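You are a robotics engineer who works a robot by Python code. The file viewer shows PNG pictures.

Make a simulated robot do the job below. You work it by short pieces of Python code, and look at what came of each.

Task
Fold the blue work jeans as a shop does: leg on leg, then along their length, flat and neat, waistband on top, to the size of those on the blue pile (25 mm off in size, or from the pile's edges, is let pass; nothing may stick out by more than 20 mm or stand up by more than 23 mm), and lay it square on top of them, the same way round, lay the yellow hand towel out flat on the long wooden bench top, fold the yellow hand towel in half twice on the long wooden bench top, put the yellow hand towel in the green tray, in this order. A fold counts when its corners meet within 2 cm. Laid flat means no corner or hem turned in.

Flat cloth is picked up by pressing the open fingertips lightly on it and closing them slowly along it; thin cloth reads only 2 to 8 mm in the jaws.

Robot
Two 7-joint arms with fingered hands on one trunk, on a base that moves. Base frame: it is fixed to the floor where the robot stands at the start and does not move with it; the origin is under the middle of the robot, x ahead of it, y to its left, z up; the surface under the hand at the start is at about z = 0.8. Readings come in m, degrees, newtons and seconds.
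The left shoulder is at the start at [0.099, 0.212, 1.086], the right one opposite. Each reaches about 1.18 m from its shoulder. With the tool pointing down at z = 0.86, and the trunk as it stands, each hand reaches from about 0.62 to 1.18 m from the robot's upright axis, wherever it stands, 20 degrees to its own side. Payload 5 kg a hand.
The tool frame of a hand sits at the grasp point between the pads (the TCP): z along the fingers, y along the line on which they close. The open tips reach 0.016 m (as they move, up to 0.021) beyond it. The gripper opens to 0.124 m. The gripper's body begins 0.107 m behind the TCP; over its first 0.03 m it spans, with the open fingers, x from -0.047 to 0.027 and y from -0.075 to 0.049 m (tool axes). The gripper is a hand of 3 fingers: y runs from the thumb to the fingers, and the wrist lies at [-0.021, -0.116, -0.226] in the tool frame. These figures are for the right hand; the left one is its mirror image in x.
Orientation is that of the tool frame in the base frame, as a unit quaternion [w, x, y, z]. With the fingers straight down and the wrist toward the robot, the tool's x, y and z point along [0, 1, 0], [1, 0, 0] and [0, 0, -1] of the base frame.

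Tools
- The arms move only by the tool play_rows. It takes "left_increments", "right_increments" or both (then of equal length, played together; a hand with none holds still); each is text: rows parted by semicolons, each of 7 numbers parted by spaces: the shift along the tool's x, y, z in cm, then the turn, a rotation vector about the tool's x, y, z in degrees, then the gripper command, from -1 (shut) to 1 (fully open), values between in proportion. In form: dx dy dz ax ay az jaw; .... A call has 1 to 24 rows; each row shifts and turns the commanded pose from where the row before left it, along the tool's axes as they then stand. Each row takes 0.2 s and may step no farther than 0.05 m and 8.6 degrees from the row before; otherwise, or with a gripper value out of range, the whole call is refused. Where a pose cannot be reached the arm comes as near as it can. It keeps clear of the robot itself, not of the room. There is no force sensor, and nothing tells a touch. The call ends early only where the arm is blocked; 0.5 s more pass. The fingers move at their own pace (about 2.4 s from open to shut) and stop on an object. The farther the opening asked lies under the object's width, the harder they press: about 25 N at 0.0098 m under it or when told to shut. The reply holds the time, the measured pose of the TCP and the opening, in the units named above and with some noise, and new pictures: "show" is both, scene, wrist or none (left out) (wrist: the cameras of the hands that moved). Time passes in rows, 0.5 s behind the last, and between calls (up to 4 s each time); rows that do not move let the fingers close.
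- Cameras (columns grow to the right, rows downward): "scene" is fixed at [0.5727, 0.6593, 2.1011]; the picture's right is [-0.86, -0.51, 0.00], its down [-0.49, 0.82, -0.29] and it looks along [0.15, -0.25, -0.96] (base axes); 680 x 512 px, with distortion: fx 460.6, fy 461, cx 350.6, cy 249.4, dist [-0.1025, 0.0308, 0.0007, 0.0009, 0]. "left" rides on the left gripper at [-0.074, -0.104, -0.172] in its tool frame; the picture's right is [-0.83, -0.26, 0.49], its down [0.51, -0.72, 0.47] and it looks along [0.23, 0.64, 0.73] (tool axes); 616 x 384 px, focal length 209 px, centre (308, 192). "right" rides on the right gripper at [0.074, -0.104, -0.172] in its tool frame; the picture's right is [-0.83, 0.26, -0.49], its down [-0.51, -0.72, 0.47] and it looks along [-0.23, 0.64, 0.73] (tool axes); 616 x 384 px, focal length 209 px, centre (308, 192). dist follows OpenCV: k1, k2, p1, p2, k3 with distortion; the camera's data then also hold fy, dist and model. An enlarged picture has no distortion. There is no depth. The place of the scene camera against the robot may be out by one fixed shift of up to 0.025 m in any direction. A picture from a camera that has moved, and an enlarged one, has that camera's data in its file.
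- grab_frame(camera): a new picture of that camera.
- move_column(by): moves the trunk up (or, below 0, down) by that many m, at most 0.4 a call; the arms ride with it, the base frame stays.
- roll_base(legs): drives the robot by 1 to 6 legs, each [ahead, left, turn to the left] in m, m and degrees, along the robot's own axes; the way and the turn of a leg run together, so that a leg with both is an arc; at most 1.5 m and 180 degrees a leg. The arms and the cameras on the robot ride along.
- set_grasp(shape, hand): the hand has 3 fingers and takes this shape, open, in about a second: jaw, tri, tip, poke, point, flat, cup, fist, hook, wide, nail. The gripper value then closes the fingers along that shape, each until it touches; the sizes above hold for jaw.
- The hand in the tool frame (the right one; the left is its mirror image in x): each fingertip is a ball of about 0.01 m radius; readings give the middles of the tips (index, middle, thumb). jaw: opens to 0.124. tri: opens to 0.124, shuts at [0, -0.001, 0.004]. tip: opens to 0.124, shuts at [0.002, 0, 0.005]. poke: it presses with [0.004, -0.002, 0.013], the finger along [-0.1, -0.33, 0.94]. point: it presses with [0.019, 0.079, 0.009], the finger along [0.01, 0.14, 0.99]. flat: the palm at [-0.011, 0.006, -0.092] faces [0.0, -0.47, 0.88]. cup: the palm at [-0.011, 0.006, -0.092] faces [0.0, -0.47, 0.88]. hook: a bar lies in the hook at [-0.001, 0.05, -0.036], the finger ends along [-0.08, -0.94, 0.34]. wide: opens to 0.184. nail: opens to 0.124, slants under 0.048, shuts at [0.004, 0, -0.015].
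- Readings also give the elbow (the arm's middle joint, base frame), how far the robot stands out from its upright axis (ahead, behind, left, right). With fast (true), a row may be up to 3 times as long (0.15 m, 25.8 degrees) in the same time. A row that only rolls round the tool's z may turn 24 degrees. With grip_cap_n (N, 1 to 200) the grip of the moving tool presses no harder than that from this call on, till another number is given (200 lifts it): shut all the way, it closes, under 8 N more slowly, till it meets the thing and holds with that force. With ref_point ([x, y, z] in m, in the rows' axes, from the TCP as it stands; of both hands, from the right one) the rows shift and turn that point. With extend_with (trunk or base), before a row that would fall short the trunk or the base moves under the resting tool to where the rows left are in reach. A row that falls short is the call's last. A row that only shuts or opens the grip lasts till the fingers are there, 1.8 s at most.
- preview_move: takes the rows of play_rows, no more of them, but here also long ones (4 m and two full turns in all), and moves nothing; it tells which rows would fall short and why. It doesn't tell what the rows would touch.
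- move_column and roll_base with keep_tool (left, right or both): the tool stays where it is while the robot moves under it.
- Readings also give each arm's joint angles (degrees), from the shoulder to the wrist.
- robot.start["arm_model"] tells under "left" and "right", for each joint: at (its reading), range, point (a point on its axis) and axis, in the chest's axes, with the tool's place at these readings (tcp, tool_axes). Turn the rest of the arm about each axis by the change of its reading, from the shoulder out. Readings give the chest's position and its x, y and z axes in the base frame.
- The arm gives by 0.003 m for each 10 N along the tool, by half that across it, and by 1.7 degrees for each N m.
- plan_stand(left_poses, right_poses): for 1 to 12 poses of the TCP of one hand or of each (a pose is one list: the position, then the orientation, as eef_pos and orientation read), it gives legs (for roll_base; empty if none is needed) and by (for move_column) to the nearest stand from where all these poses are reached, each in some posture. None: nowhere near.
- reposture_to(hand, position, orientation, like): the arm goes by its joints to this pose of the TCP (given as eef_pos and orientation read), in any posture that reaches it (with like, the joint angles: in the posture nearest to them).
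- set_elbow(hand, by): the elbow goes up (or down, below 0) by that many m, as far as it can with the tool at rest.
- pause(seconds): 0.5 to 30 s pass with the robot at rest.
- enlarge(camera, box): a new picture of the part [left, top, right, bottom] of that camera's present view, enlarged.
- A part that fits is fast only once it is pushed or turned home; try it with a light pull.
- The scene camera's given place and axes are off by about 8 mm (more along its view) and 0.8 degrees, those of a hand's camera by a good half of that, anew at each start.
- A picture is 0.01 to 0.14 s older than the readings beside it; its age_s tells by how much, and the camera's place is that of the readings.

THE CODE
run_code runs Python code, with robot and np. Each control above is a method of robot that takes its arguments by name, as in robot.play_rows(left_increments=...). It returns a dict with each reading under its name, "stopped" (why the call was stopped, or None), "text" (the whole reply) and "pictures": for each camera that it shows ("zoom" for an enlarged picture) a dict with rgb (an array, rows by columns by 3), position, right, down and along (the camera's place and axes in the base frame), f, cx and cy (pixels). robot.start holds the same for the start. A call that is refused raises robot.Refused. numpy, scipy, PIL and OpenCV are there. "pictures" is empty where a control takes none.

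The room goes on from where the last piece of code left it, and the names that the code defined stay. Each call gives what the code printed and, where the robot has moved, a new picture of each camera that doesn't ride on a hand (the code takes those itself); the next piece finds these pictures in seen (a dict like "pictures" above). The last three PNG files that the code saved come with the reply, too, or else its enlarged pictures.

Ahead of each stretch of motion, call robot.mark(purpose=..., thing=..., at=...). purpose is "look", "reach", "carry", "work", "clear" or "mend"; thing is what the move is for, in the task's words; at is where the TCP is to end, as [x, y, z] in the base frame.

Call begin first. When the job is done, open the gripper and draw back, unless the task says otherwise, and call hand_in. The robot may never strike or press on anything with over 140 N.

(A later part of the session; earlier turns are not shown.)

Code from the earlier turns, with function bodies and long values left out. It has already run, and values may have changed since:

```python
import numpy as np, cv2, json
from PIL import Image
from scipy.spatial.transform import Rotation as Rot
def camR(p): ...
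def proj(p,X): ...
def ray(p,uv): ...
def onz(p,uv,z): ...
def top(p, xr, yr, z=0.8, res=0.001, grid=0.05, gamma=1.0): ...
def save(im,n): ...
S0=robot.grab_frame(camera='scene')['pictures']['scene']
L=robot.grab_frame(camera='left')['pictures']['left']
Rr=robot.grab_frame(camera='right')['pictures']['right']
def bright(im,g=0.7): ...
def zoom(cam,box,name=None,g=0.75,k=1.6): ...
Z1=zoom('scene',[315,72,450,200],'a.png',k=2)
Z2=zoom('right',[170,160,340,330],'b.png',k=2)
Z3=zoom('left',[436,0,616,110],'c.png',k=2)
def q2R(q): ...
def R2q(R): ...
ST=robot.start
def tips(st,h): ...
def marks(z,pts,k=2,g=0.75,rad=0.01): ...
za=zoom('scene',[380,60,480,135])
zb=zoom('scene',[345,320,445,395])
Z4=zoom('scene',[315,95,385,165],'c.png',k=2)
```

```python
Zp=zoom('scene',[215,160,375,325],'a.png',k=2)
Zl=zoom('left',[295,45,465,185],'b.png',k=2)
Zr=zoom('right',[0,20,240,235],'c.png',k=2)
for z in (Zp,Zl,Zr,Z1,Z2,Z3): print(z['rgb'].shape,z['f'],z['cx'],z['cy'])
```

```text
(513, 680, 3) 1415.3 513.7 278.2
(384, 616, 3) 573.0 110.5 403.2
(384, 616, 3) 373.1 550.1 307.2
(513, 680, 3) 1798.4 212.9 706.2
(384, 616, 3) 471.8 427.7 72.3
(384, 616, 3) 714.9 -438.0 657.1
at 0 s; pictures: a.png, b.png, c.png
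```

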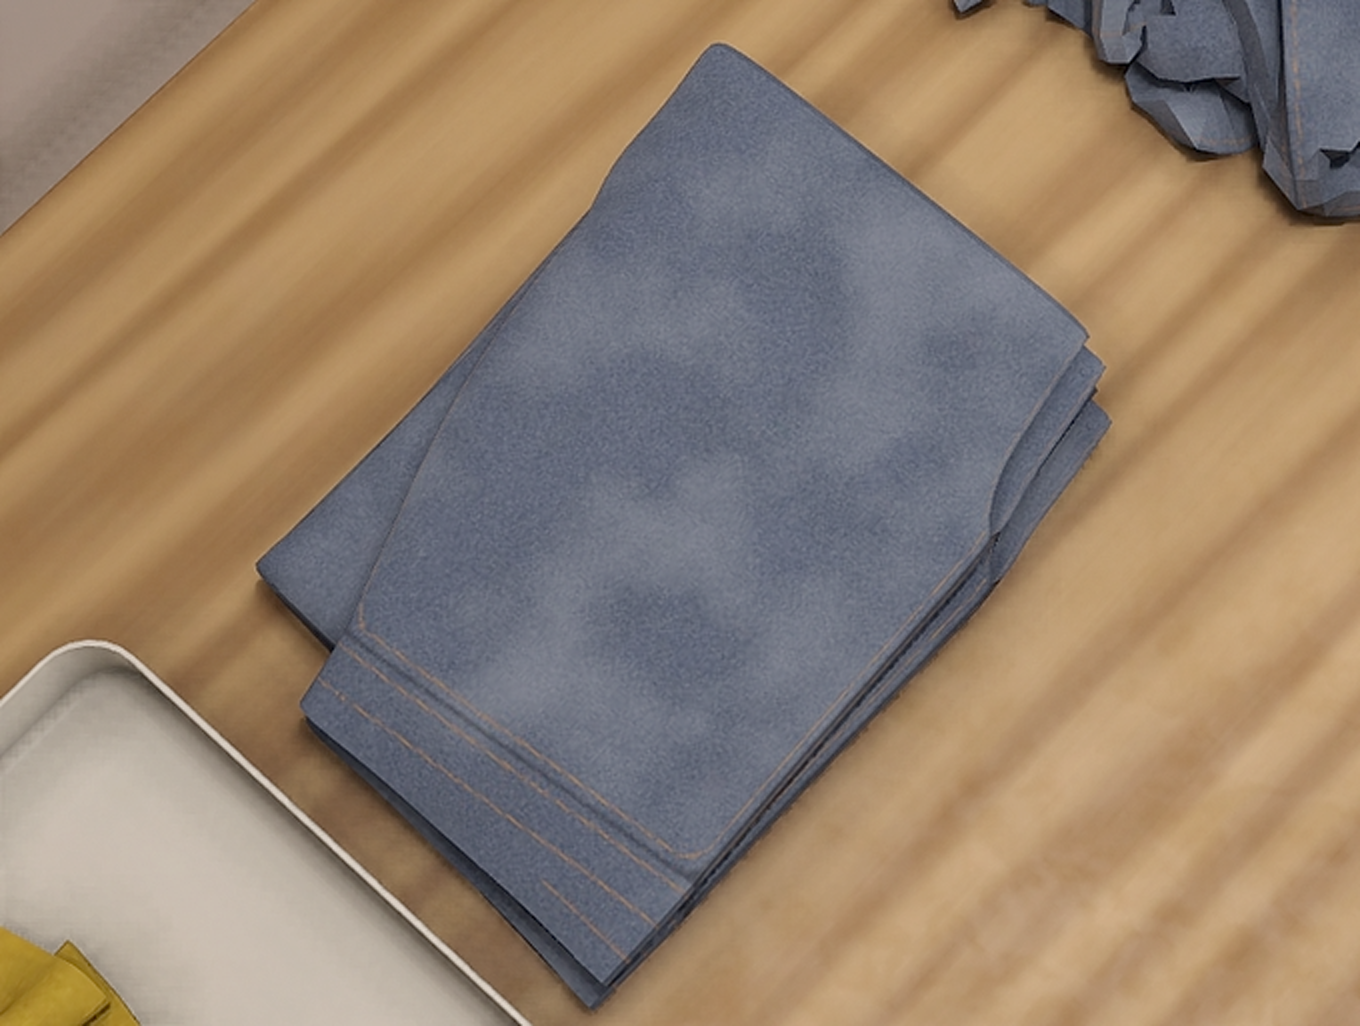

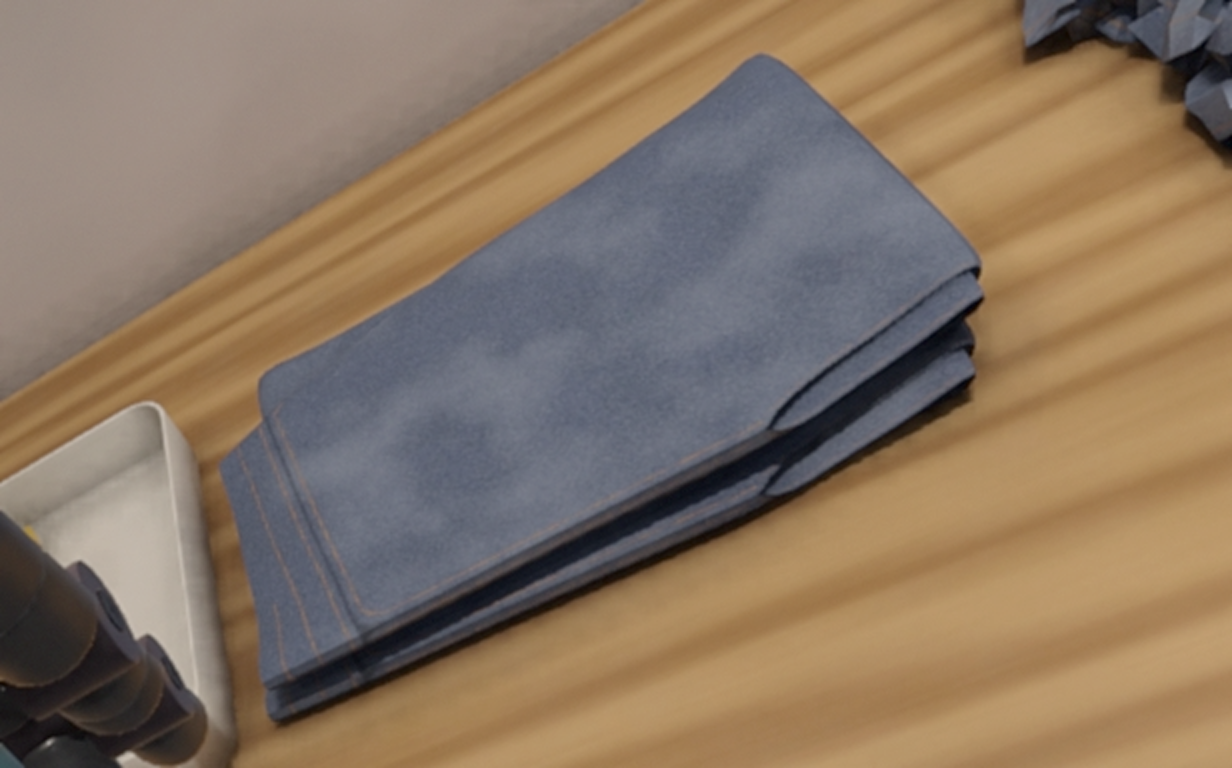

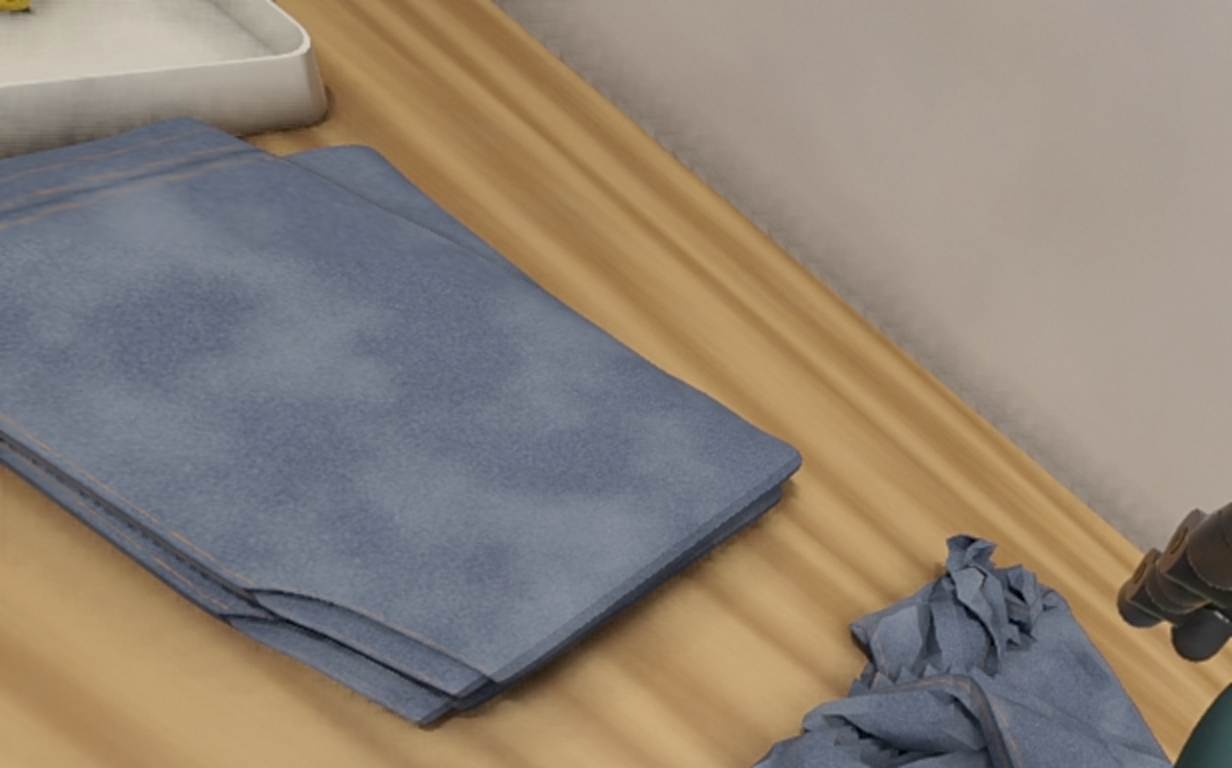

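```python
from scipy.optimize import least_squares
CAL={'scene':np.zeros(6),'left':np.zeros(6),'right':np.zeros(6)}
def fix(p,cam,c=None):
    c=CAL[cam] if c is None else c
    R=camR(p); q=dict(p)
    q['position']=np.array(p['position'])+c[:3]@R
    Rn=Rot.from_rotvec(c[3:]).as_matrix()@R
    q['right'],q['down'],q['along']=Rn
    return q
def tri(obs):
    A=np.zeros((3,3)); b=np.zeros(3)
    for p,uv in obs:
        v=ray(p,uv)[0]; M=np.eye(3)-np.outer(v,v); A+=M; b+=M@np.array(p['position'])
    return np.linalg.solve(A,b)
h=lambda *a:(np.array(a,float)+0.5)/2-0.5
OBS=[
 [('scene',Zp,h(718,45)),('left',Zl,h(762,56)),('right',Zr,h(800,460))],
 [('scene',Zp,h(1087,336)),('left',Zl,h(979,266)),('right',Zr,h(497,682))],
 [('scene',Zp,h(1104,368)),('left',Zl,h(983,298)),('right',Zr,h(458,697))],
 [('scene',Zp,h(1111,422)),('left',Zl,h(974,376)),('right',Zr,h(420,724))],
 [('scene',Zp,h(990,535)),('left',Zl,h(772,428)),('right',Zr,h(250,592))],
 [('scene',Zp,h(301,708)),('left',Zl,h(220,464)),('right',Zr,h(187,118))],
 [('scene',Zp,h(608,988)),('left',Zl,h(266,686))],
 [('scene',Zp,h(690,857)),('left',Zl,h(372,613))],
 [('scene',Zp,h(257,568)),('right',Zr,h(368,146))],
 [('scene',Z1,h(343,720)),('right',Z2,h(540,160)),('left',Z3,h(130,365))],
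 [('scene',Z1,h(797,897)),('right',Z2,h(347,522)),('left',Z3,h(620,408))],
 [('scene',Z1,h(862,818)),('right',Z2,h(428,532)),('left',Z3,h(782,305))],
 [('scene',Z1,h(908,972)),('right',Z2,h(300,625)),('left',Z3,h(772,567))],
 [('scene',Z1,h(936,915)),('right',Z2,h(362,644)),('left',Z3,h(868,490))],
 [('scene',Z1,h(200,520)),('right',Z2,h(663,48)),('left',Z3,h(62,176))],
]
tr=tips(ST,'right'); tl=tips(ST,'left')
KN=[('scene',za,h(218,520),tr[0],0.001),('scene',za,h(905,826),tr[2],0.001),('scene',zb,h(408,408),tl[0],0.003),
    ('right',Z2,h(915,122),tr[0],0.001),('right',Z2,h(985,167),tr[1],0.001)]
def bundle(OBS,KN):
    X0=np.array([tri([(fix(p,c),uv) for c,p,uv in o]) for o in OBS])
    names=['scene','left','right']
    def res(x):
        C={n:x[6*i:6*i+6] for i,n in enumerate(names)}; X=x[18:].reshape(-1,3); r=[]
        for o,P in zip(OBS,X):
            for c,p,uv in o:
                q=fix(p,c,C[c]); d=(P-q['position'])@q['along']; r+=list((proj(q,P)-uv)/p['f']*d/0.0015)
        for c,p,uv,P,s in KN:
            q=fix(p,c,C[c]); d=(P-q['position'])@q['along']; r+=list((proj(q,P)-uv)/p['f']*d/s)
        r+=list(C['scene'][:3]/0.015)+list(C['scene'][3:]/np.radians(0.6))
        for n in names[1:]: r+=list(C[n][:3]/0.003)+list(C[n][3:]/np.radians(0.35))
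        return np.array(r)
    s=least_squares(res,np.r_[np.concatenate([CAL[n] for n in names]),X0.ravel()],loss='soft_l1')
    for i,n in enumerate(names): CAL[n]=s.x[6*i:6*i+6]; print(n,CAL[n][:3].round(4),np.degrees(CAL[n][3:]).round(2))
    print(np.round(s.fun,1))
    return s.x[18:].reshape(-1,3)
np.set_printoptions(precision=4,suppress=True,linewidth=160)
X=bundle(OBS,KN); print(X)
```

```text
scene [ 0.0142 -0.008   0.0078] [-0.25 -0.24  0.45]
left [0.0008 0.0035 0.0005] [ 0.19  0.02 -0.5 ]
right [-0.0016 -0.0048 -0.0034] [0.   0.14 0.03]
[-0.   0.5  0.8  0.2  0.4 -1.1 -0.1 -0.   0.5  0.3 -0.  -0.6 -0.2 -0.2  0.3  0.1 -0.1 -0.1 -0.4 -0.   0.3 -0.  -0.1  0.1  0.1 -0.2 -0.3  0.1 -0.   0.2  0.3
  1.2 -0.  -0.4  0.4 -0.1  0.1 -0.4 -0.2  0.3  0.1 -0.4 -0.3  0.3 -0.3 -0.6 -0.5  0.4 -0.3  0.2 -0.  -0.3  0.5  0.1  0.6 -0.2 -0.2 -9.9  0.5  0.5  0.  -0.2
 -0.1  0.1 -0.1  0.  -0.3  0.4  0.3  1.1 -0.4 -0.5  0.2 -0.2  0.1  0.9 -0.8 -0.2 -0.1  0.2  0.   0.7 -0.5 -0.4  0.4  1.1  0.  -1.  -0.3  1.  -0.5  0.2  0.3
 -0.6  0.9 -0.5  0.5 -0.4 -0.4  0.7  0.3  1.2  0.2  0.5  0.  -1.4 -0.5 -1.6 -1.1  0.   0.4  0.1]
[[1.0211 0.1634 0.8431]
 [0.7887 0.2017 0.8456]
 [0.7744 0.2104 0.8425]
 [0.7622 0.2234 0.815 ]
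 [0.7775 0.3085 0.8415]
 [1.0007 0.5429 0.8453]
 [0.8135 0.5754 0.8425]
 [0.8138 0.5077 0.8451]
 [1.0617 0.4964 0.8382]
 [0.9383 0.0711 0.8105]
 [0.7395 0.0633 0.8522]
 [0.7338 0.0268 0.8615]
 [0.6938 0.0491 0.8064]
 [0.6952 0.0245 0.8142]
 [1.019  0.0444 0.8526]]
at 0 s; pictures: none, as the robot has not moved
```

```python
def gray(im): return cv2.cvtColor(im,cv2.COLOR_RGB2GRAY).astype(np.float32)
def hp(g): return cv2.GaussianBlur(g,(0,0),1.5)-cv2.GaussianBlur(g,(0,0),12)
Sf=fix(S0,'scene'); Lf=fix(L,'left'); Rf=fix(Rr,'right')
for z in np.arange(0.785,0.816,0.003):
    a,b,c=[hp(gray(top(p,(0.53,0.68),(0.05,0.4),z=z,res=0.001,grid=0))) for p in (Sf,Lf,Rf)]
    print(round(z,3),np.corrcoef(a.ravel(),b.ravel())[0,1].round(3),np.corrcoef(a.ravel(),c.ravel())[0,1].round(3))
E=onz(Sf,[[55,325],[227,511],[612,79],[250,511],[408,0]],0.8); print(E)
d=E[3]-E[2]; print(np.degrees(np.arctan2(d[0],d[1]))); d=E[0]-E[4]; print(np.degrees(np.arctan2(d[0],d[1])))
```

```text
0.785 0.311 0.161
0.788 0.432 0.168
0.791 0.54 0.175
0.794 0.628 0.182
0.797 0.69 0.188
0.8 0.718 0.19
0.803 0.709 0.19
0.806 0.662 0.184
0.809 0.581 0.173
0.812 0.473 0.158
0.815 0.348 0.14
[[ 1.3828  0.9387  0.8   ]
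 [ 0.6741  1.0691  0.8   ]
 [ 0.3001 -0.7107  0.8   ]
 [ 0.6234  1.0371  0.8   ]
 [ 1.0754 -0.6315  0.8   ]]
10.478038844822613
11.075479457505049
at 0 s; pictures: none, as the robot has not moved
```

```python
A=np.radians(10.8); ZT=0.801
BM=np.array([[np.cos(A),np.sin(A),0],[-np.sin(A),np.cos(A),0],[0,0,1]])  # columns: u,v,z in base
def W(p): return np.asarray(p,float)@BM.T
def B(p): return np.asarray(p,float)@BM
def btop(p,ur,vr,z=ZT,res=0.001,grid=0.05,gamma=0.8):
    q=dict(p)
    for k in ('position','right','down','along'): q[k]=B(p[k])
    return top(q,ur,vr,z,res,grid,gamma)
def scene(): return fix(robot.grab_frame(camera='scene')['pictures']['scene'],'scene')
def cam(c): return fix(robot.grab_frame(camera=c)['pictures'][c],c)
save(btop(Sf,(0.25,1.3),(-0.8,1.3),res=0.0015,grid=0.1),'a.png')
print(B(X))
save(btop(fix(Zp,'scene'),(0.65,1.05),(0.3,0.78),z=0.844,res=0.0005),'b.png')
save(btop(fix(Z1,'scene'),(0.62,1.1),(-0.15,0.3),z=0.84,res=0.0005),'c.png')
print(B(E))
```

```text
[[0.9724 0.3519 0.8431]
 [0.7369 0.3459 0.8456]
 [0.7212 0.3517 0.8425]
 [0.7068 0.3622 0.815 ]
 [0.7059 0.4487 0.8415]
 [0.8813 0.7208 0.8453]
 [0.6912 0.7177 0.8425]
 [0.7042 0.6512 0.8451]
 [0.9499 0.6865 0.8382]
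 [0.9083 0.2456 0.8105]
 [0.7146 0.2008 0.8522]
 [0.7158 0.1638 0.8615]
 [0.6724 0.1782 0.8064]
 [0.6783 0.1544 0.8142]
 [0.9926 0.2345 0.8526]]
[[ 1.1824  1.1812  0.8   ]
 [ 0.4619  1.1764  0.8   ]
 [ 0.428  -0.6419  0.8   ]
 [ 0.418   1.1356  0.8   ]
 [ 1.1747 -0.4188  0.8   ]]
at 0 s; pictures: a.png, b.png, c.png
```

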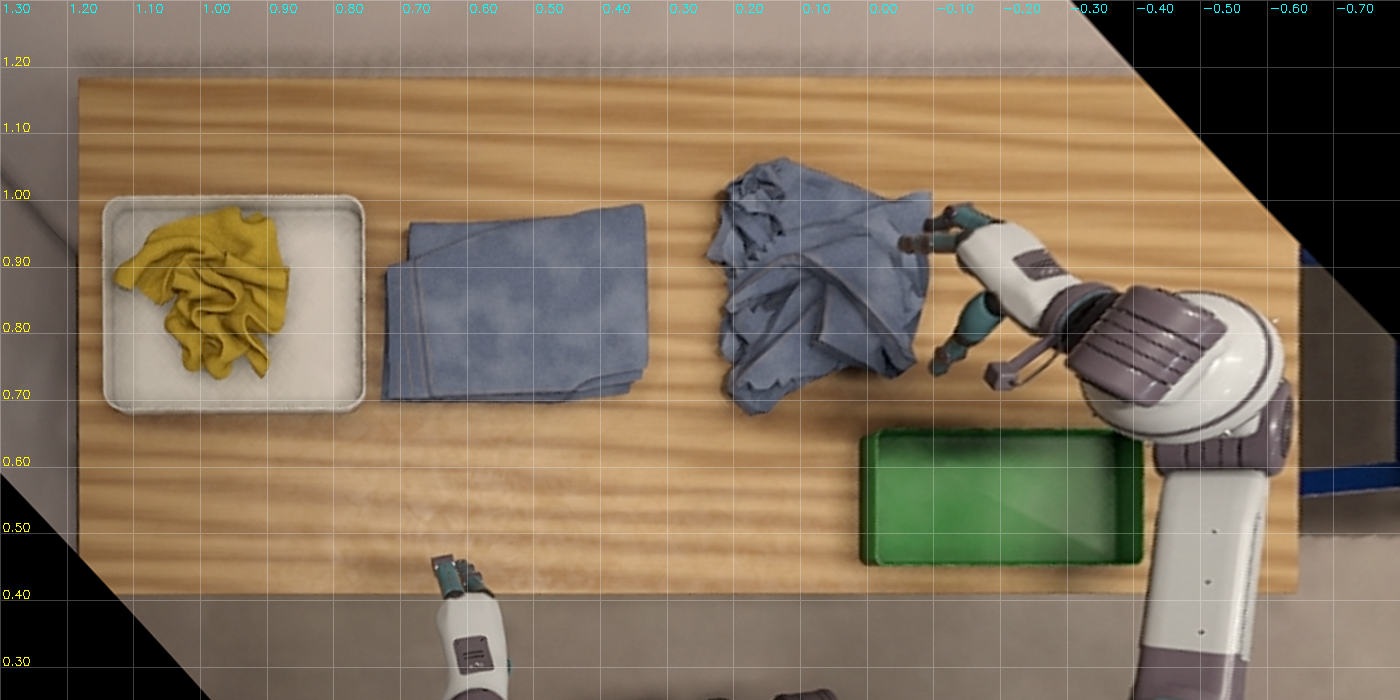

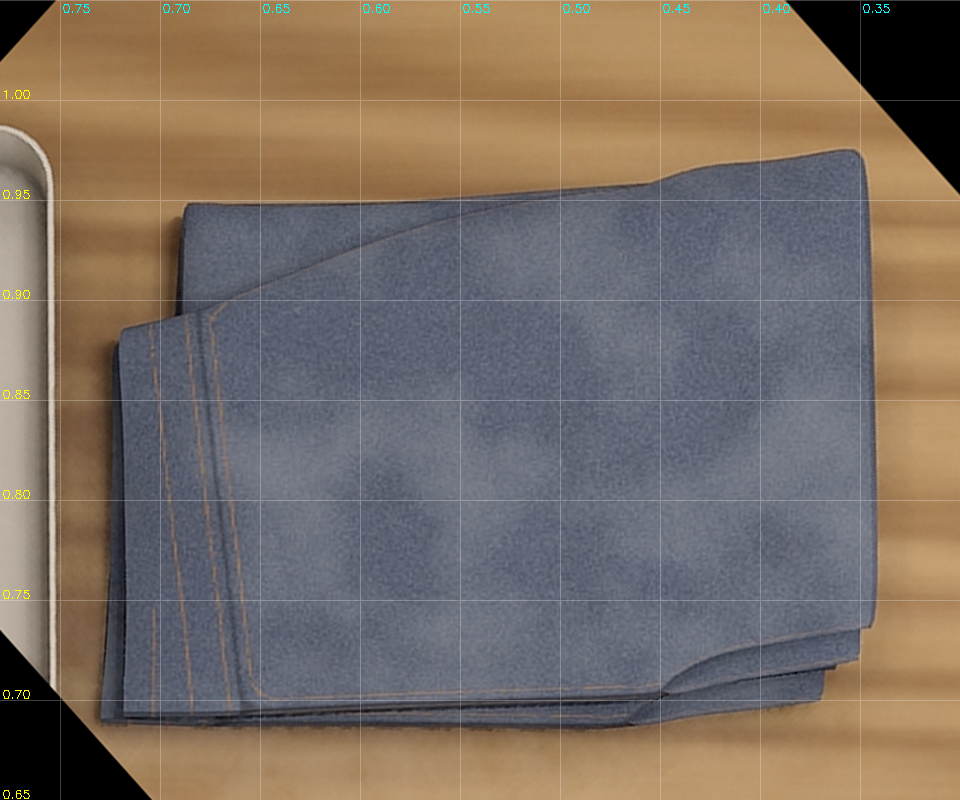

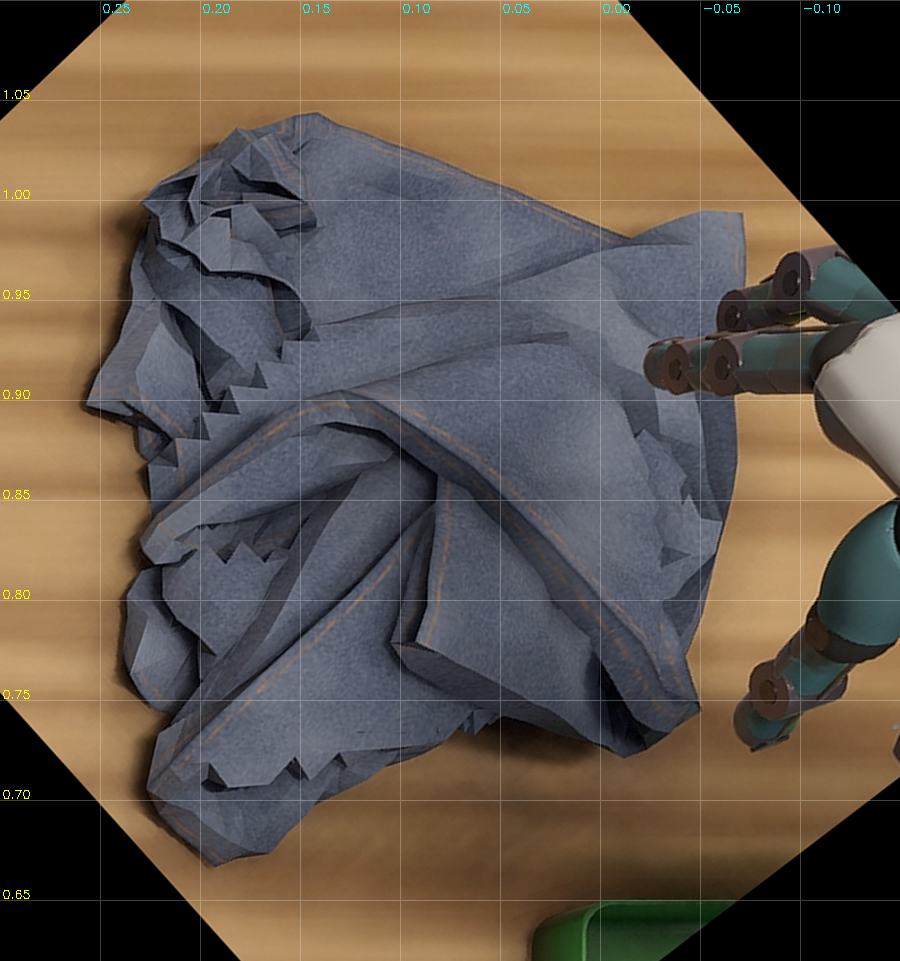

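```python
from scipy.spatial.transform import Slerp
from scipy.interpolate import PchipInterpolator
R0=np.array([[0,1,0],[1,0,0],[0,0,-1.]])
def ori(yaw=0,pitch=0,roll=0):
    # bench frame; yaw: heading of thumb->fingers from +u; pitch: fingers tilt toward that heading
    return Rot.from_euler('z',yaw,degrees=True).as_matrix()@R0@Rot.from_euler('x',-pitch,degrees=True).as_matrix()@Rot.from_euler('y',roll,degrees=True).as_matrix()
def bpose(st,h): return B(st[h+'_eef_pos']), BM.T@q2R(st[h+'_orientation'])
CMD={h:[*bpose(ST,h),0.124] for h in ('left','right')}
def upd(r):
    global ST
    if 'left_eef_pos' in r: ST=r
    return r
def sync(*hs):
    for h in hs or ('left','right'): CMD[h][0],CMD[h][1]=bpose(ST,h)
def show():
    for h in ('left','right'):
        p,R=bpose(ST,h); print(h,'p',p,'err',((p-CMD[h][0])*1000).round(1),'ang %.1f'%np.degrees(Rot.from_matrix(R.T@CMD[h][1]).magnitude()),'open',ST[h+'_opening'],'q',ST[h+'_joint angles'],'elb',B(ST[h+'_elbow']).round(2))
    print('base',B([*ST['robot x, y, heading'][:2],0])[:2],ST['robot x, y, heading'][2]+10.8,'trunk',ST['trunk travel left (down, up)'],'t',ST['clock'],'stopped',ST['stopped'])
def sample(h,wps,ts,T):
    # wps: list of (p,R,open) (None keeps the last); ts: knot times 0..1; T: sample times
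    P=[CMD[h][0]];Rs=[CMD[h][1]];G=[CMD[h][2]]
    for p,R,g in wps:
        P.append(P[-1] if p is None else np.array(p,float)); Rs.append(Rs[-1] if R is None else R); G.append(G[-1] if g is None else g)
    Pi=PchipInterpolator(ts,np.array(P))(T); Ri=Slerp(ts,Rot.from_matrix(Rs))(np.clip(T,0,ts[-1])).as_matrix(); Gi=np.interp(T,ts,G)
    return list(zip(Pi,Ri,Gi))
def plan(left=None,right=None,step=0.04,astep=7.0,gstep=0.012,ease=True):
    H={k:v for k,v in (('left',left),('right',right)) if v}
    n=len(next(iter(H.values()))); cost=np.zeros(n)
    for h,w in H.items():
        k=np.arange(n+1.); s=[tuple(CMD[h])]+sample(h,w,k,k[1:])
        for i in range(n):
            cost[i]=max(cost[i],np.linalg.norm(s[i+1][0]-s[i][0])/step,np.degrees(Rot.from_matrix(s[i][1].T@s[i+1][1]).magnitude())/astep,abs(s[i+1][2]-s[i][2])/gstep,0.3)
    ts=np.r_[0,np.cumsum(cost)]; N=int(np.ceil(ts[-1]))+(1 if ease else 0); ts=ts/ts[-1]
    while True:
        w_=np.ones(N)
        if ease and N>=3: w_[0]=w_[-1]=0.5
        T=np.cumsum(w_)/w_.sum(); T[-1]=1
        out={h:sample(h,w,ts,T) for h,w in H.items()}
        ok=all(np.abs(r[:,:3]).size and np.linalg.norm(r[:,:3],axis=1).max()<4.95 and np.linalg.norm(r[:,3:6],axis=1).max()<8.5 for r in (torows(h,s) for h,s in out.items()))
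        if ok: return out
        N+=1
def torows(h,seq):
    p,R,_=CMD[h]; rows=[]
    for p2,R2,g in seq:
        rows.append([*(R.T@(p2-p)*100),*np.degrees(Rot.from_matrix(R.T@R2).as_rotvec()),float(np.clip(g/0.062-1,-1,1))]); p,R=p2,R2
    return np.array(rows)
def txt(r): return '; '.join(' '.join('%.4f'%v for v in row) for row in r)
def play(seqs,**kw):
    N=len(next(iter(seqs.values()))); k=int(np.ceil(N/24)); cuts=np.linspace(0,N,k+1).round().astype(int)
    for a,b in zip(cuts[:-1],cuts[1:]):
        r=upd(robot.play_rows(**{h+'_increments':txt(torows(h,s[a:b])) for h,s in seqs.items()},show='none',**kw))
        for h,s in seqs.items(): CMD[h]=list(s[b-1])
        bad=r['stopped'] or any(np.linalg.norm(bpose(r,h)[0]-CMD[h][0])>0.02 for h in seqs)
        if bad:
            print('!!',r['text']); return False
    return True
def move(left=None,right=None,step=0.04,astep=7.0,gstep=0.012,ease=True,**kw): return play(plan(left,right,step,astep,gstep,ease),**kw)
def prev(left=None,right=None,step=0.04,astep=7.0):
    s=plan(left,right,step,astep); N=len(next(iter(s.values())))
    idx=np.unique(np.linspace(-1,N-1,min(N,24)+1).round().astype(int))[1:]
    r=robot.preview_move(**{h+'_increments':txt(torows(h,[q[i] for i in idx])) for h,q in s.items()})
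    print(N,'rows:',r['text']); return r
def mark(purpose,thing,p): robot.mark(purpose=purpose,thing=thing,at=[float(v) for v in W(p)])
def ez(camname,box,name=None,g=0.7,k=2): return fix(zoom(camname,box,name,g,k),camname)
def boxat(camname,P,half):
    c=cam(camname); uv=proj(c,W(P)); d=(W(P)-c['position'])@c['along']; r=half*c['f']/d; H,Wd=c['rgb'].shape[:2]
    return [max(0,uv[0]-r),max(0,uv[1]-r),min(Wd,uv[0]+r),min(H,uv[1]+r)]
def zat(camname,P,half,name=None,g=0.7,k=2): return ez(camname,boxat(camname,P,half),name,g,k)
def px(*a): return (np.array(a,float)+0.5)/2-0.5
def btri(*obs):
    P=tri([(p,px(*uv)) for p,uv in obs]); return B(P),[((proj(p,P)-px(*uv))*2).round(0) for p,uv in obs]
def bz(p,uv,z): return B(onz(p,px(*uv),z)[0])
r=prev(right=[((0.99,0.17,0.97),ori(10,10),0.08),((1.01,0.18,0.84),ori(10,0),0.07)])
print(r.keys())
mark('reach','blue work jeans (waistband)',(1.0,0.18,0.84))
move(right=[((0.985,0.165,0.95),ori(10,5),0.08)]); show()
Za=zat('right',(0.99,0.19,0.84),0.09,'a.png')
save(cv2.resize(bright(cam('right')['rgb']),None,fx=2,fy=2),'b.png')
Zb=zat('left',(0.99,0.19,0.84),0.07,'c.png')
print(ST['right_fingertips'])
```

```text
12 rows: every row is in reach
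right fingertips at the last pose, as now bent (base frame): [[1.098, -0.003, 0.836], [1.098, -0.028, 0.835], [0.955, -0.01, 0.838]]
dict_keys(['stopped', 'text', 'every row is in reach', 'right fingertips at the last pose, as now bent (base frame)', 'pictures'])
left p [0.3729 0.6368 1.105 ] err [-0.2 -0.1  0.2] ang 0.0 open 0.1235 q [29.7, 74.8, 56.0, 121.0, 86.3, -105.5, 18.8] elb [-0.02  0.69  0.99]
right p [0.9858 0.1666 0.9505] err [0.8 1.6 0.5] ang 0.3 open 0.0777 q [117.8, 18.9, -65.0, 71.6, 44.0, -79.5, 47.1] elb [ 0.61 -0.23  1.03]
base [0.0042 0.0001] 10.9 trunk [-0.275, 0.288] t 2.3 stopped None
[[0.0083, 0.0495, 0.0052], [-0.0156, 0.0503, 0.0059], [0.0004, -0.0482, 0.004]]
at 2 s; pictures: scene, a.png, b.png, c.png
```

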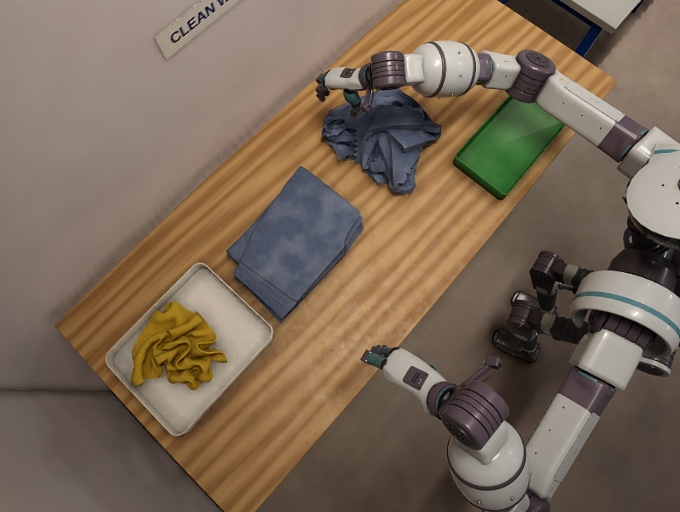

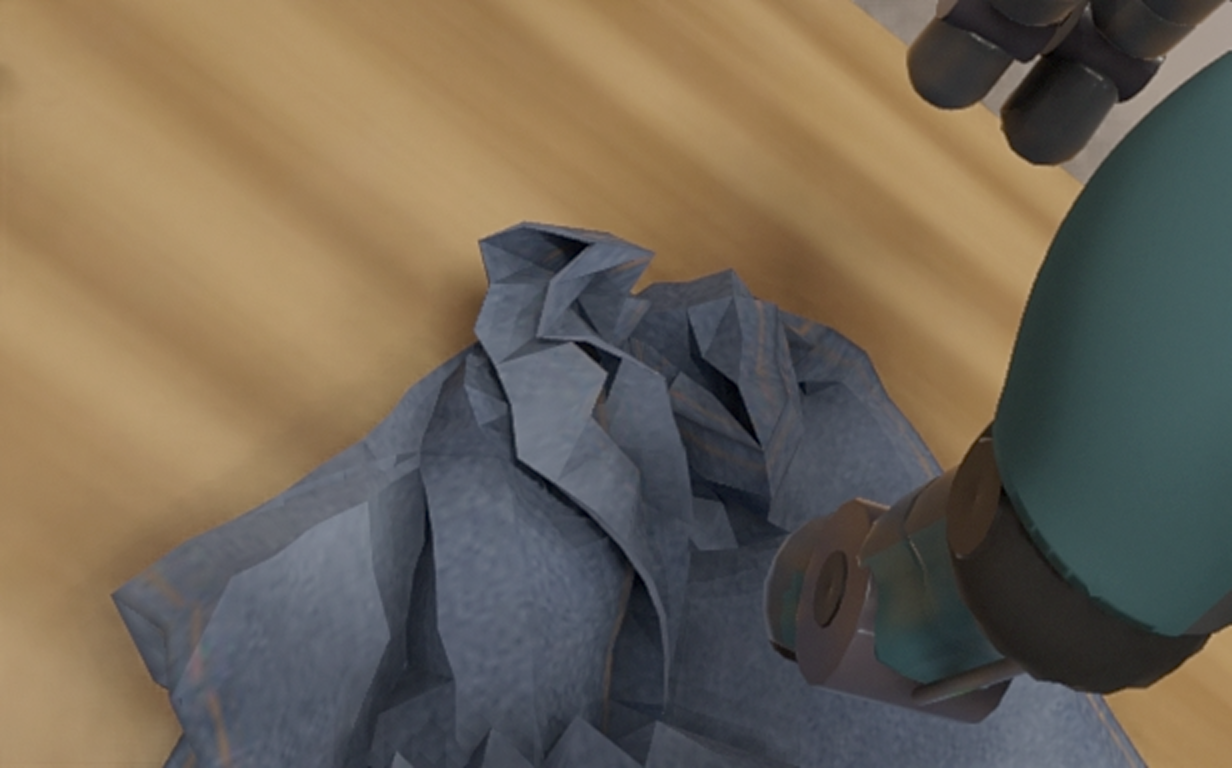

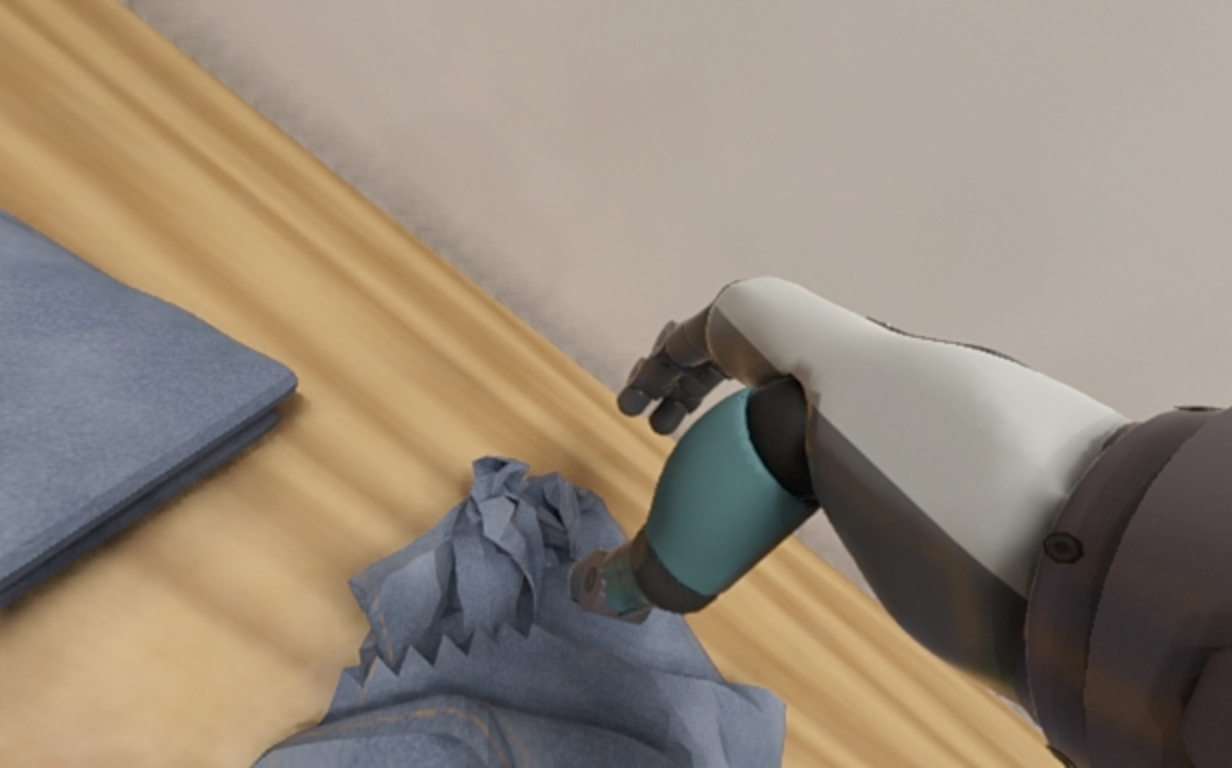

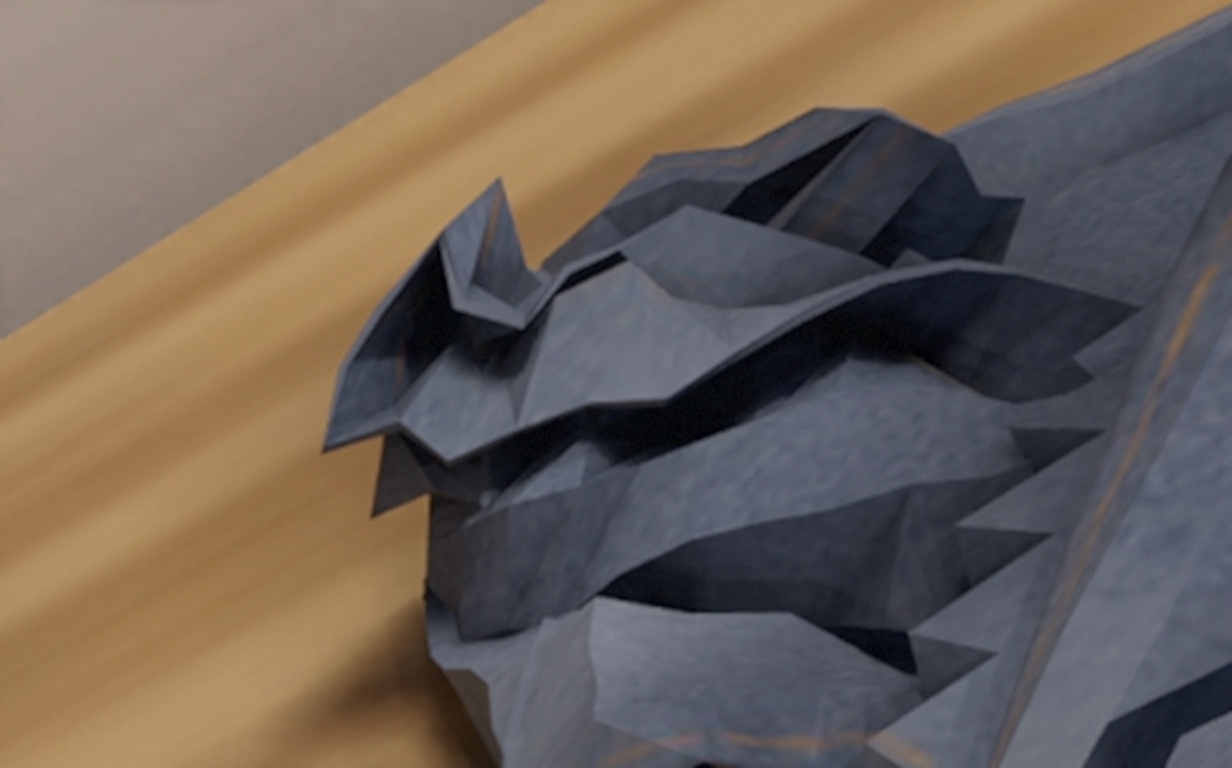

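```python
Z4f=fix(Z4,'scene')
print(btri((Za,(762,445)),(Zb,(880,115)),(Z4f,(527,355))))
print(btri((Za,(733,270)),(Zb,(655,155)),(Z4f,(297,357))))
print(btri((Za,(690,308)),(Z4f,(345,414))))
print(btri((Za,(654,254)),(Zb,(500,180)),(Z4f,(328,420))))
print(btri((Za,(480,240)),(Zb,(325,450)),(Z4f,(273,600))))
print(btri((Za,(868,352)),(Z4f,(395,216))))
print(btri((Za,(770,522)),(Zb,(1020,198)),(Z4f,(598,355))))
print(btri((Za,(665,378)),(Zb,(688,207)),(Z4f,(445,438))))
print(btri((Za,(572,343)),(Zb,(622,260)),(Z4f,(437,492))))
```

```text
(array([0.9927, 0.1542, 0.8529]), [array([5., 7.]), array([-13.,   3.]), array([-1.,  2.])])
(array([1.0289, 0.1789, 0.8476]), [array([11., 12.]), array([-79.,  36.]), array([30., -9.])])
(array([1.017 , 0.1862, 0.8425]), [array([ 1., -1.]), array([-0.,  1.])])
(array([1.0057, 0.2024, 0.8701]), [array([3., 3.]), array([-5., -1.]), array([-1.,  3.])])
(array([0.9929, 0.2348, 0.8523]), [array([3., 4.]), array([-5., -3.]), array([-1.,  4.])])
(array([1.0514, 0.1338, 0.8233]), [array([ 3., -1.]), array([-0.,  3.])])
(array([0.9905, 0.1348, 0.8295]), [array([14., 12.]), array([-22.,   3.]), array([-3., 11.])])
(array([0.9896, 0.1831, 0.8581]), [array([4., 4.]), array([-11.,   2.]), array([1., 2.])])
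(array([0.9774, 0.201 , 0.8663]), [array([15., 22.]), array([-26.,  -9.]), array([-6., 15.])])
at 2 s; pictures: none, as the robot has not moved
```

```python
def shut(hs,n=8,g1=0.0,dz=0.0,**kw):
    seq={h:[(CMD[h][0]+np.array([0,0,dz*(i+1)/n]),CMD[h][1],CMD[h][2]+(g1-CMD[h][2])*(i+1)/n) for i in range(n)] for h in hs}
    return play(seq,**kw)
mark('reach','blue work jeans (waistband)',(1.02,0.165,0.828))
move(right=[((1.018,0.165,0.88),ori(5,0),0.07),((1.02,0.165,0.828),ori(5,0),0.07)],step=0.03); show()
Za=zat('right',(1.0,0.17,0.84),0.09,'a.png')
shut(['right'],7); show(); print(ST['right_fingertips'])
Zb=zat('right',(1.0,0.17,0.84),0.09,'b.png')
for z,p in ((1.2,30),(1.45,60),(1.6,70),(1.9,90)):
    prev(right=[((0.85,0.15,z),ori(10,p),None)])
```

```text
left p [0.3729 0.6368 1.105 ] err [-0.2 -0.   0.2] ang 0.0 open 0.1235 q [29.9, 75.0, 56.1, 120.8, 86.5, -105.6, 18.8] elb [-0.02  0.69  0.99]
right p [1.0219 0.1667 0.8298] err [1.9 1.7 1.8] ang 0.2 open 0.0707 q [113.8, 14.1, -68.0, 58.9, 42.6, -73.8, 48.2] elb [ 0.61 -0.19  1.  ]
base [0.0042 0.0001] 10.9 trunk [-0.275, 0.288] t 4.0 stopped None
left p [0.3731 0.6369 1.1048] err [0. 0. 0.] ang 0.0 open 0.1235 q [29.9, 75.0, 56.1, 120.8, 86.5, -105.6, 18.8] elb [-0.02  0.69  0.99]
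right p [1.0219 0.1667 0.8295] err [1.9 1.7 1.5] ang 0.0 open 0.0176 q [113.8, 14.2, -68.0, 58.9, 42.6, -73.8, 48.3] elb [ 0.61 -0.19  0.99]
base [0.0042 0.0001] 10.9 trunk [-0.275, 0.288] t 7.1 stopped None
[[0.0078, 0.0152, 0.0028], [-0.0151, 0.0152, 0.0024], [0.0013, -0.0091, 0.0014]]
12 rows: every row is in reach
right fingertips at the last pose, as now bent (base frame): [[0.877, -0.003, 1.204], [0.877, -0.026, 1.204], [0.855, -0.01, 1.195]]
18 rows: every row is in reach
right fingertips at the last pose, as now bent (base frame): [[0.873, -0.004, 1.461], [0.872, -0.027, 1.461], [0.858, -0.011, 1.442]]
21 rows: every row is in reach
right fingertips at the last pose, as now bent (base frame): [[0.87, -0.004, 1.613], [0.869, -0.027, 1.613], [0.859, -0.011, 1.591]]
29 rows: every row is in reach
right fingertips at the last pose, as now bent (base frame): [[0.865, -0.005, 1.915], [0.865, -0.028, 1.914], [0.862, -0.012, 1.89]]
at 7 s; pictures: scene, a.png, b.png
```

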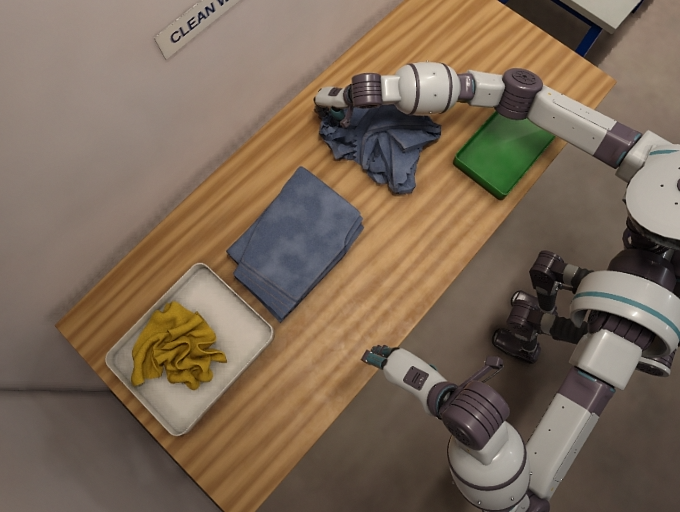

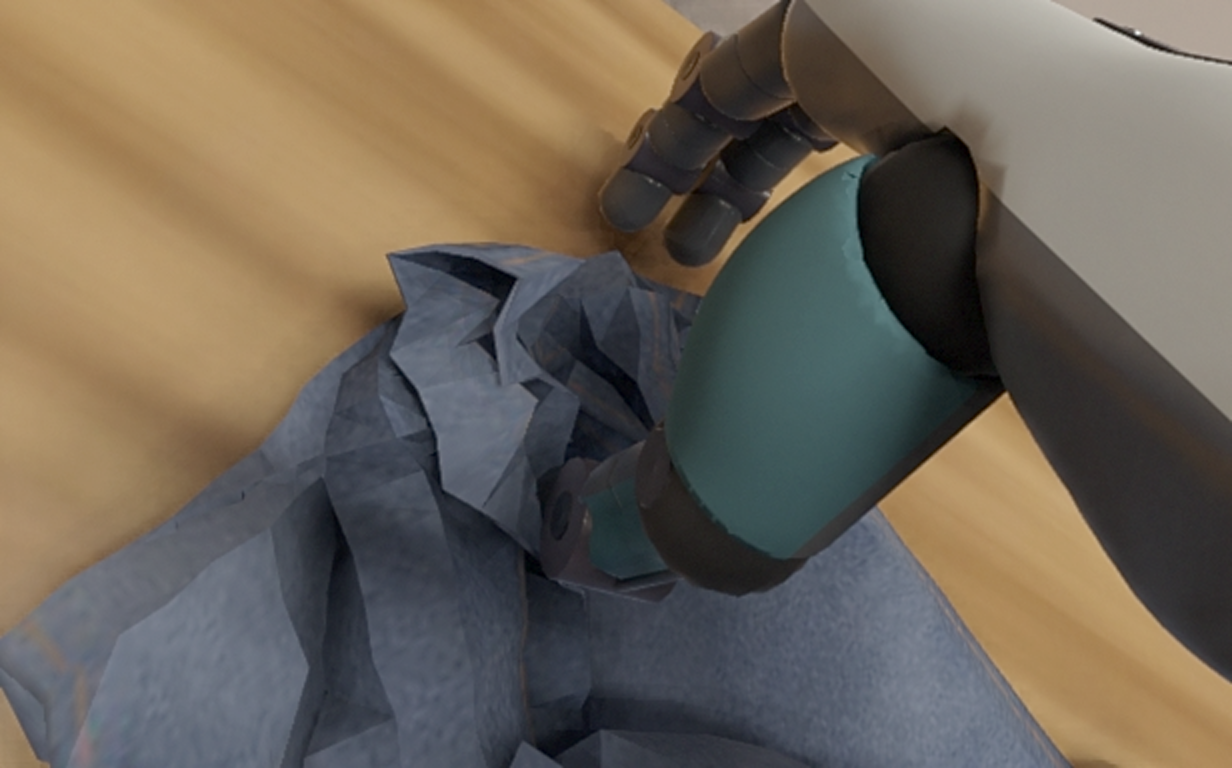

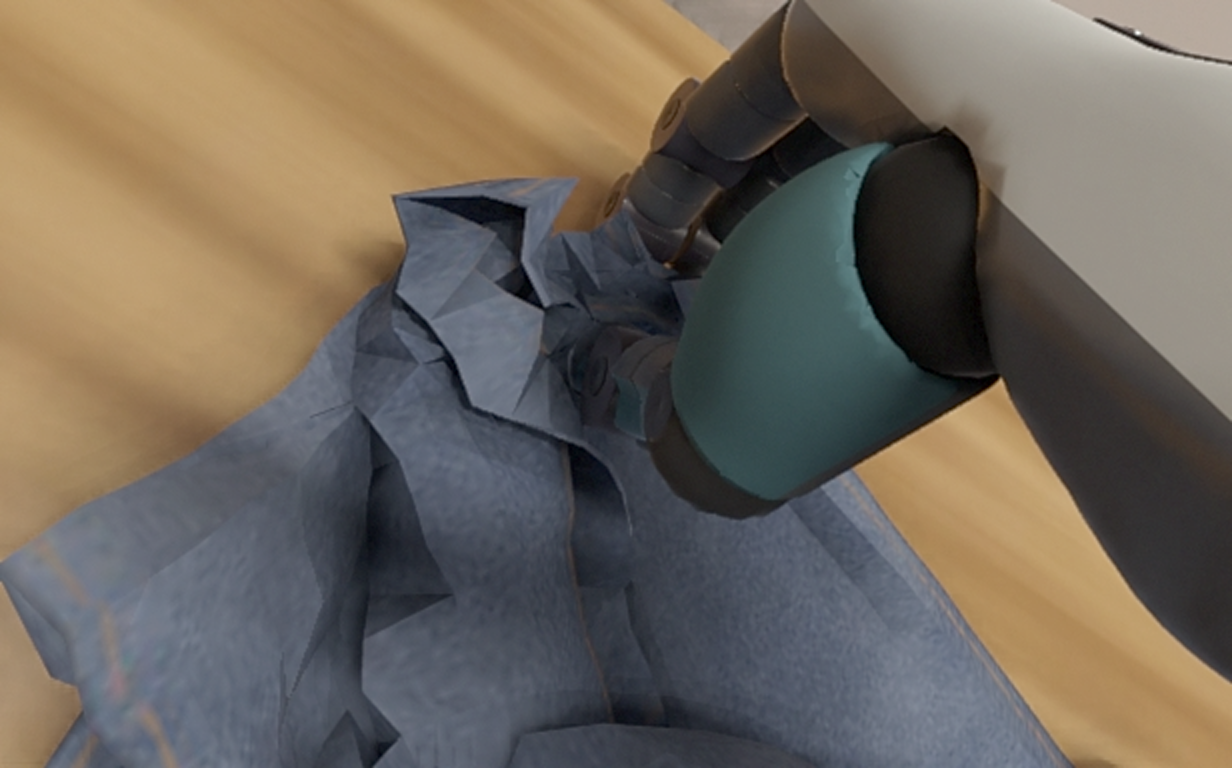

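```python
mark('work','blue work jeans (lift by the waistband)',(0.86,0.13,1.40))
move(right=[((1.0,0.165,0.98),ori(8,10),None),((0.86,0.13,1.40),ori(10,50),None)],step=0.035); show()
Za=zat('scene',(0.86,0.13,1.2),0.3,'a.png')
save(cv2.resize(bright(cam('right')['rgb']),None,fx=2,fy=2),'b.png')
save(cv2.resize(bright(cam('left')['rgb']),None,fx=2,fy=2),'c.png')
```

```text
left p [0.3734 0.6368 1.1047] err [ 0.3 -0.  -0.1] ang 0.0 open 0.1235 q [30.0, 75.2, 56.2, 120.7, 86.6, -105.6, 18.9] elb [-0.02  0.69  0.99]
right p [0.8598 0.1265 1.3961] err [-0.2 -3.5 -3.9] ang 0.1 open 0.0058 q [139.5, 27.4, -59.5, 98.0, 27.4, -83.9, 56.0] elb [ 0.59 -0.3   1.2 ]
base [0.0042 0.0001] 10.9 trunk [-0.275, 0.288] t 11.5 stopped None
at 15 s; pictures: scene, a.png, b.png, c.png
```

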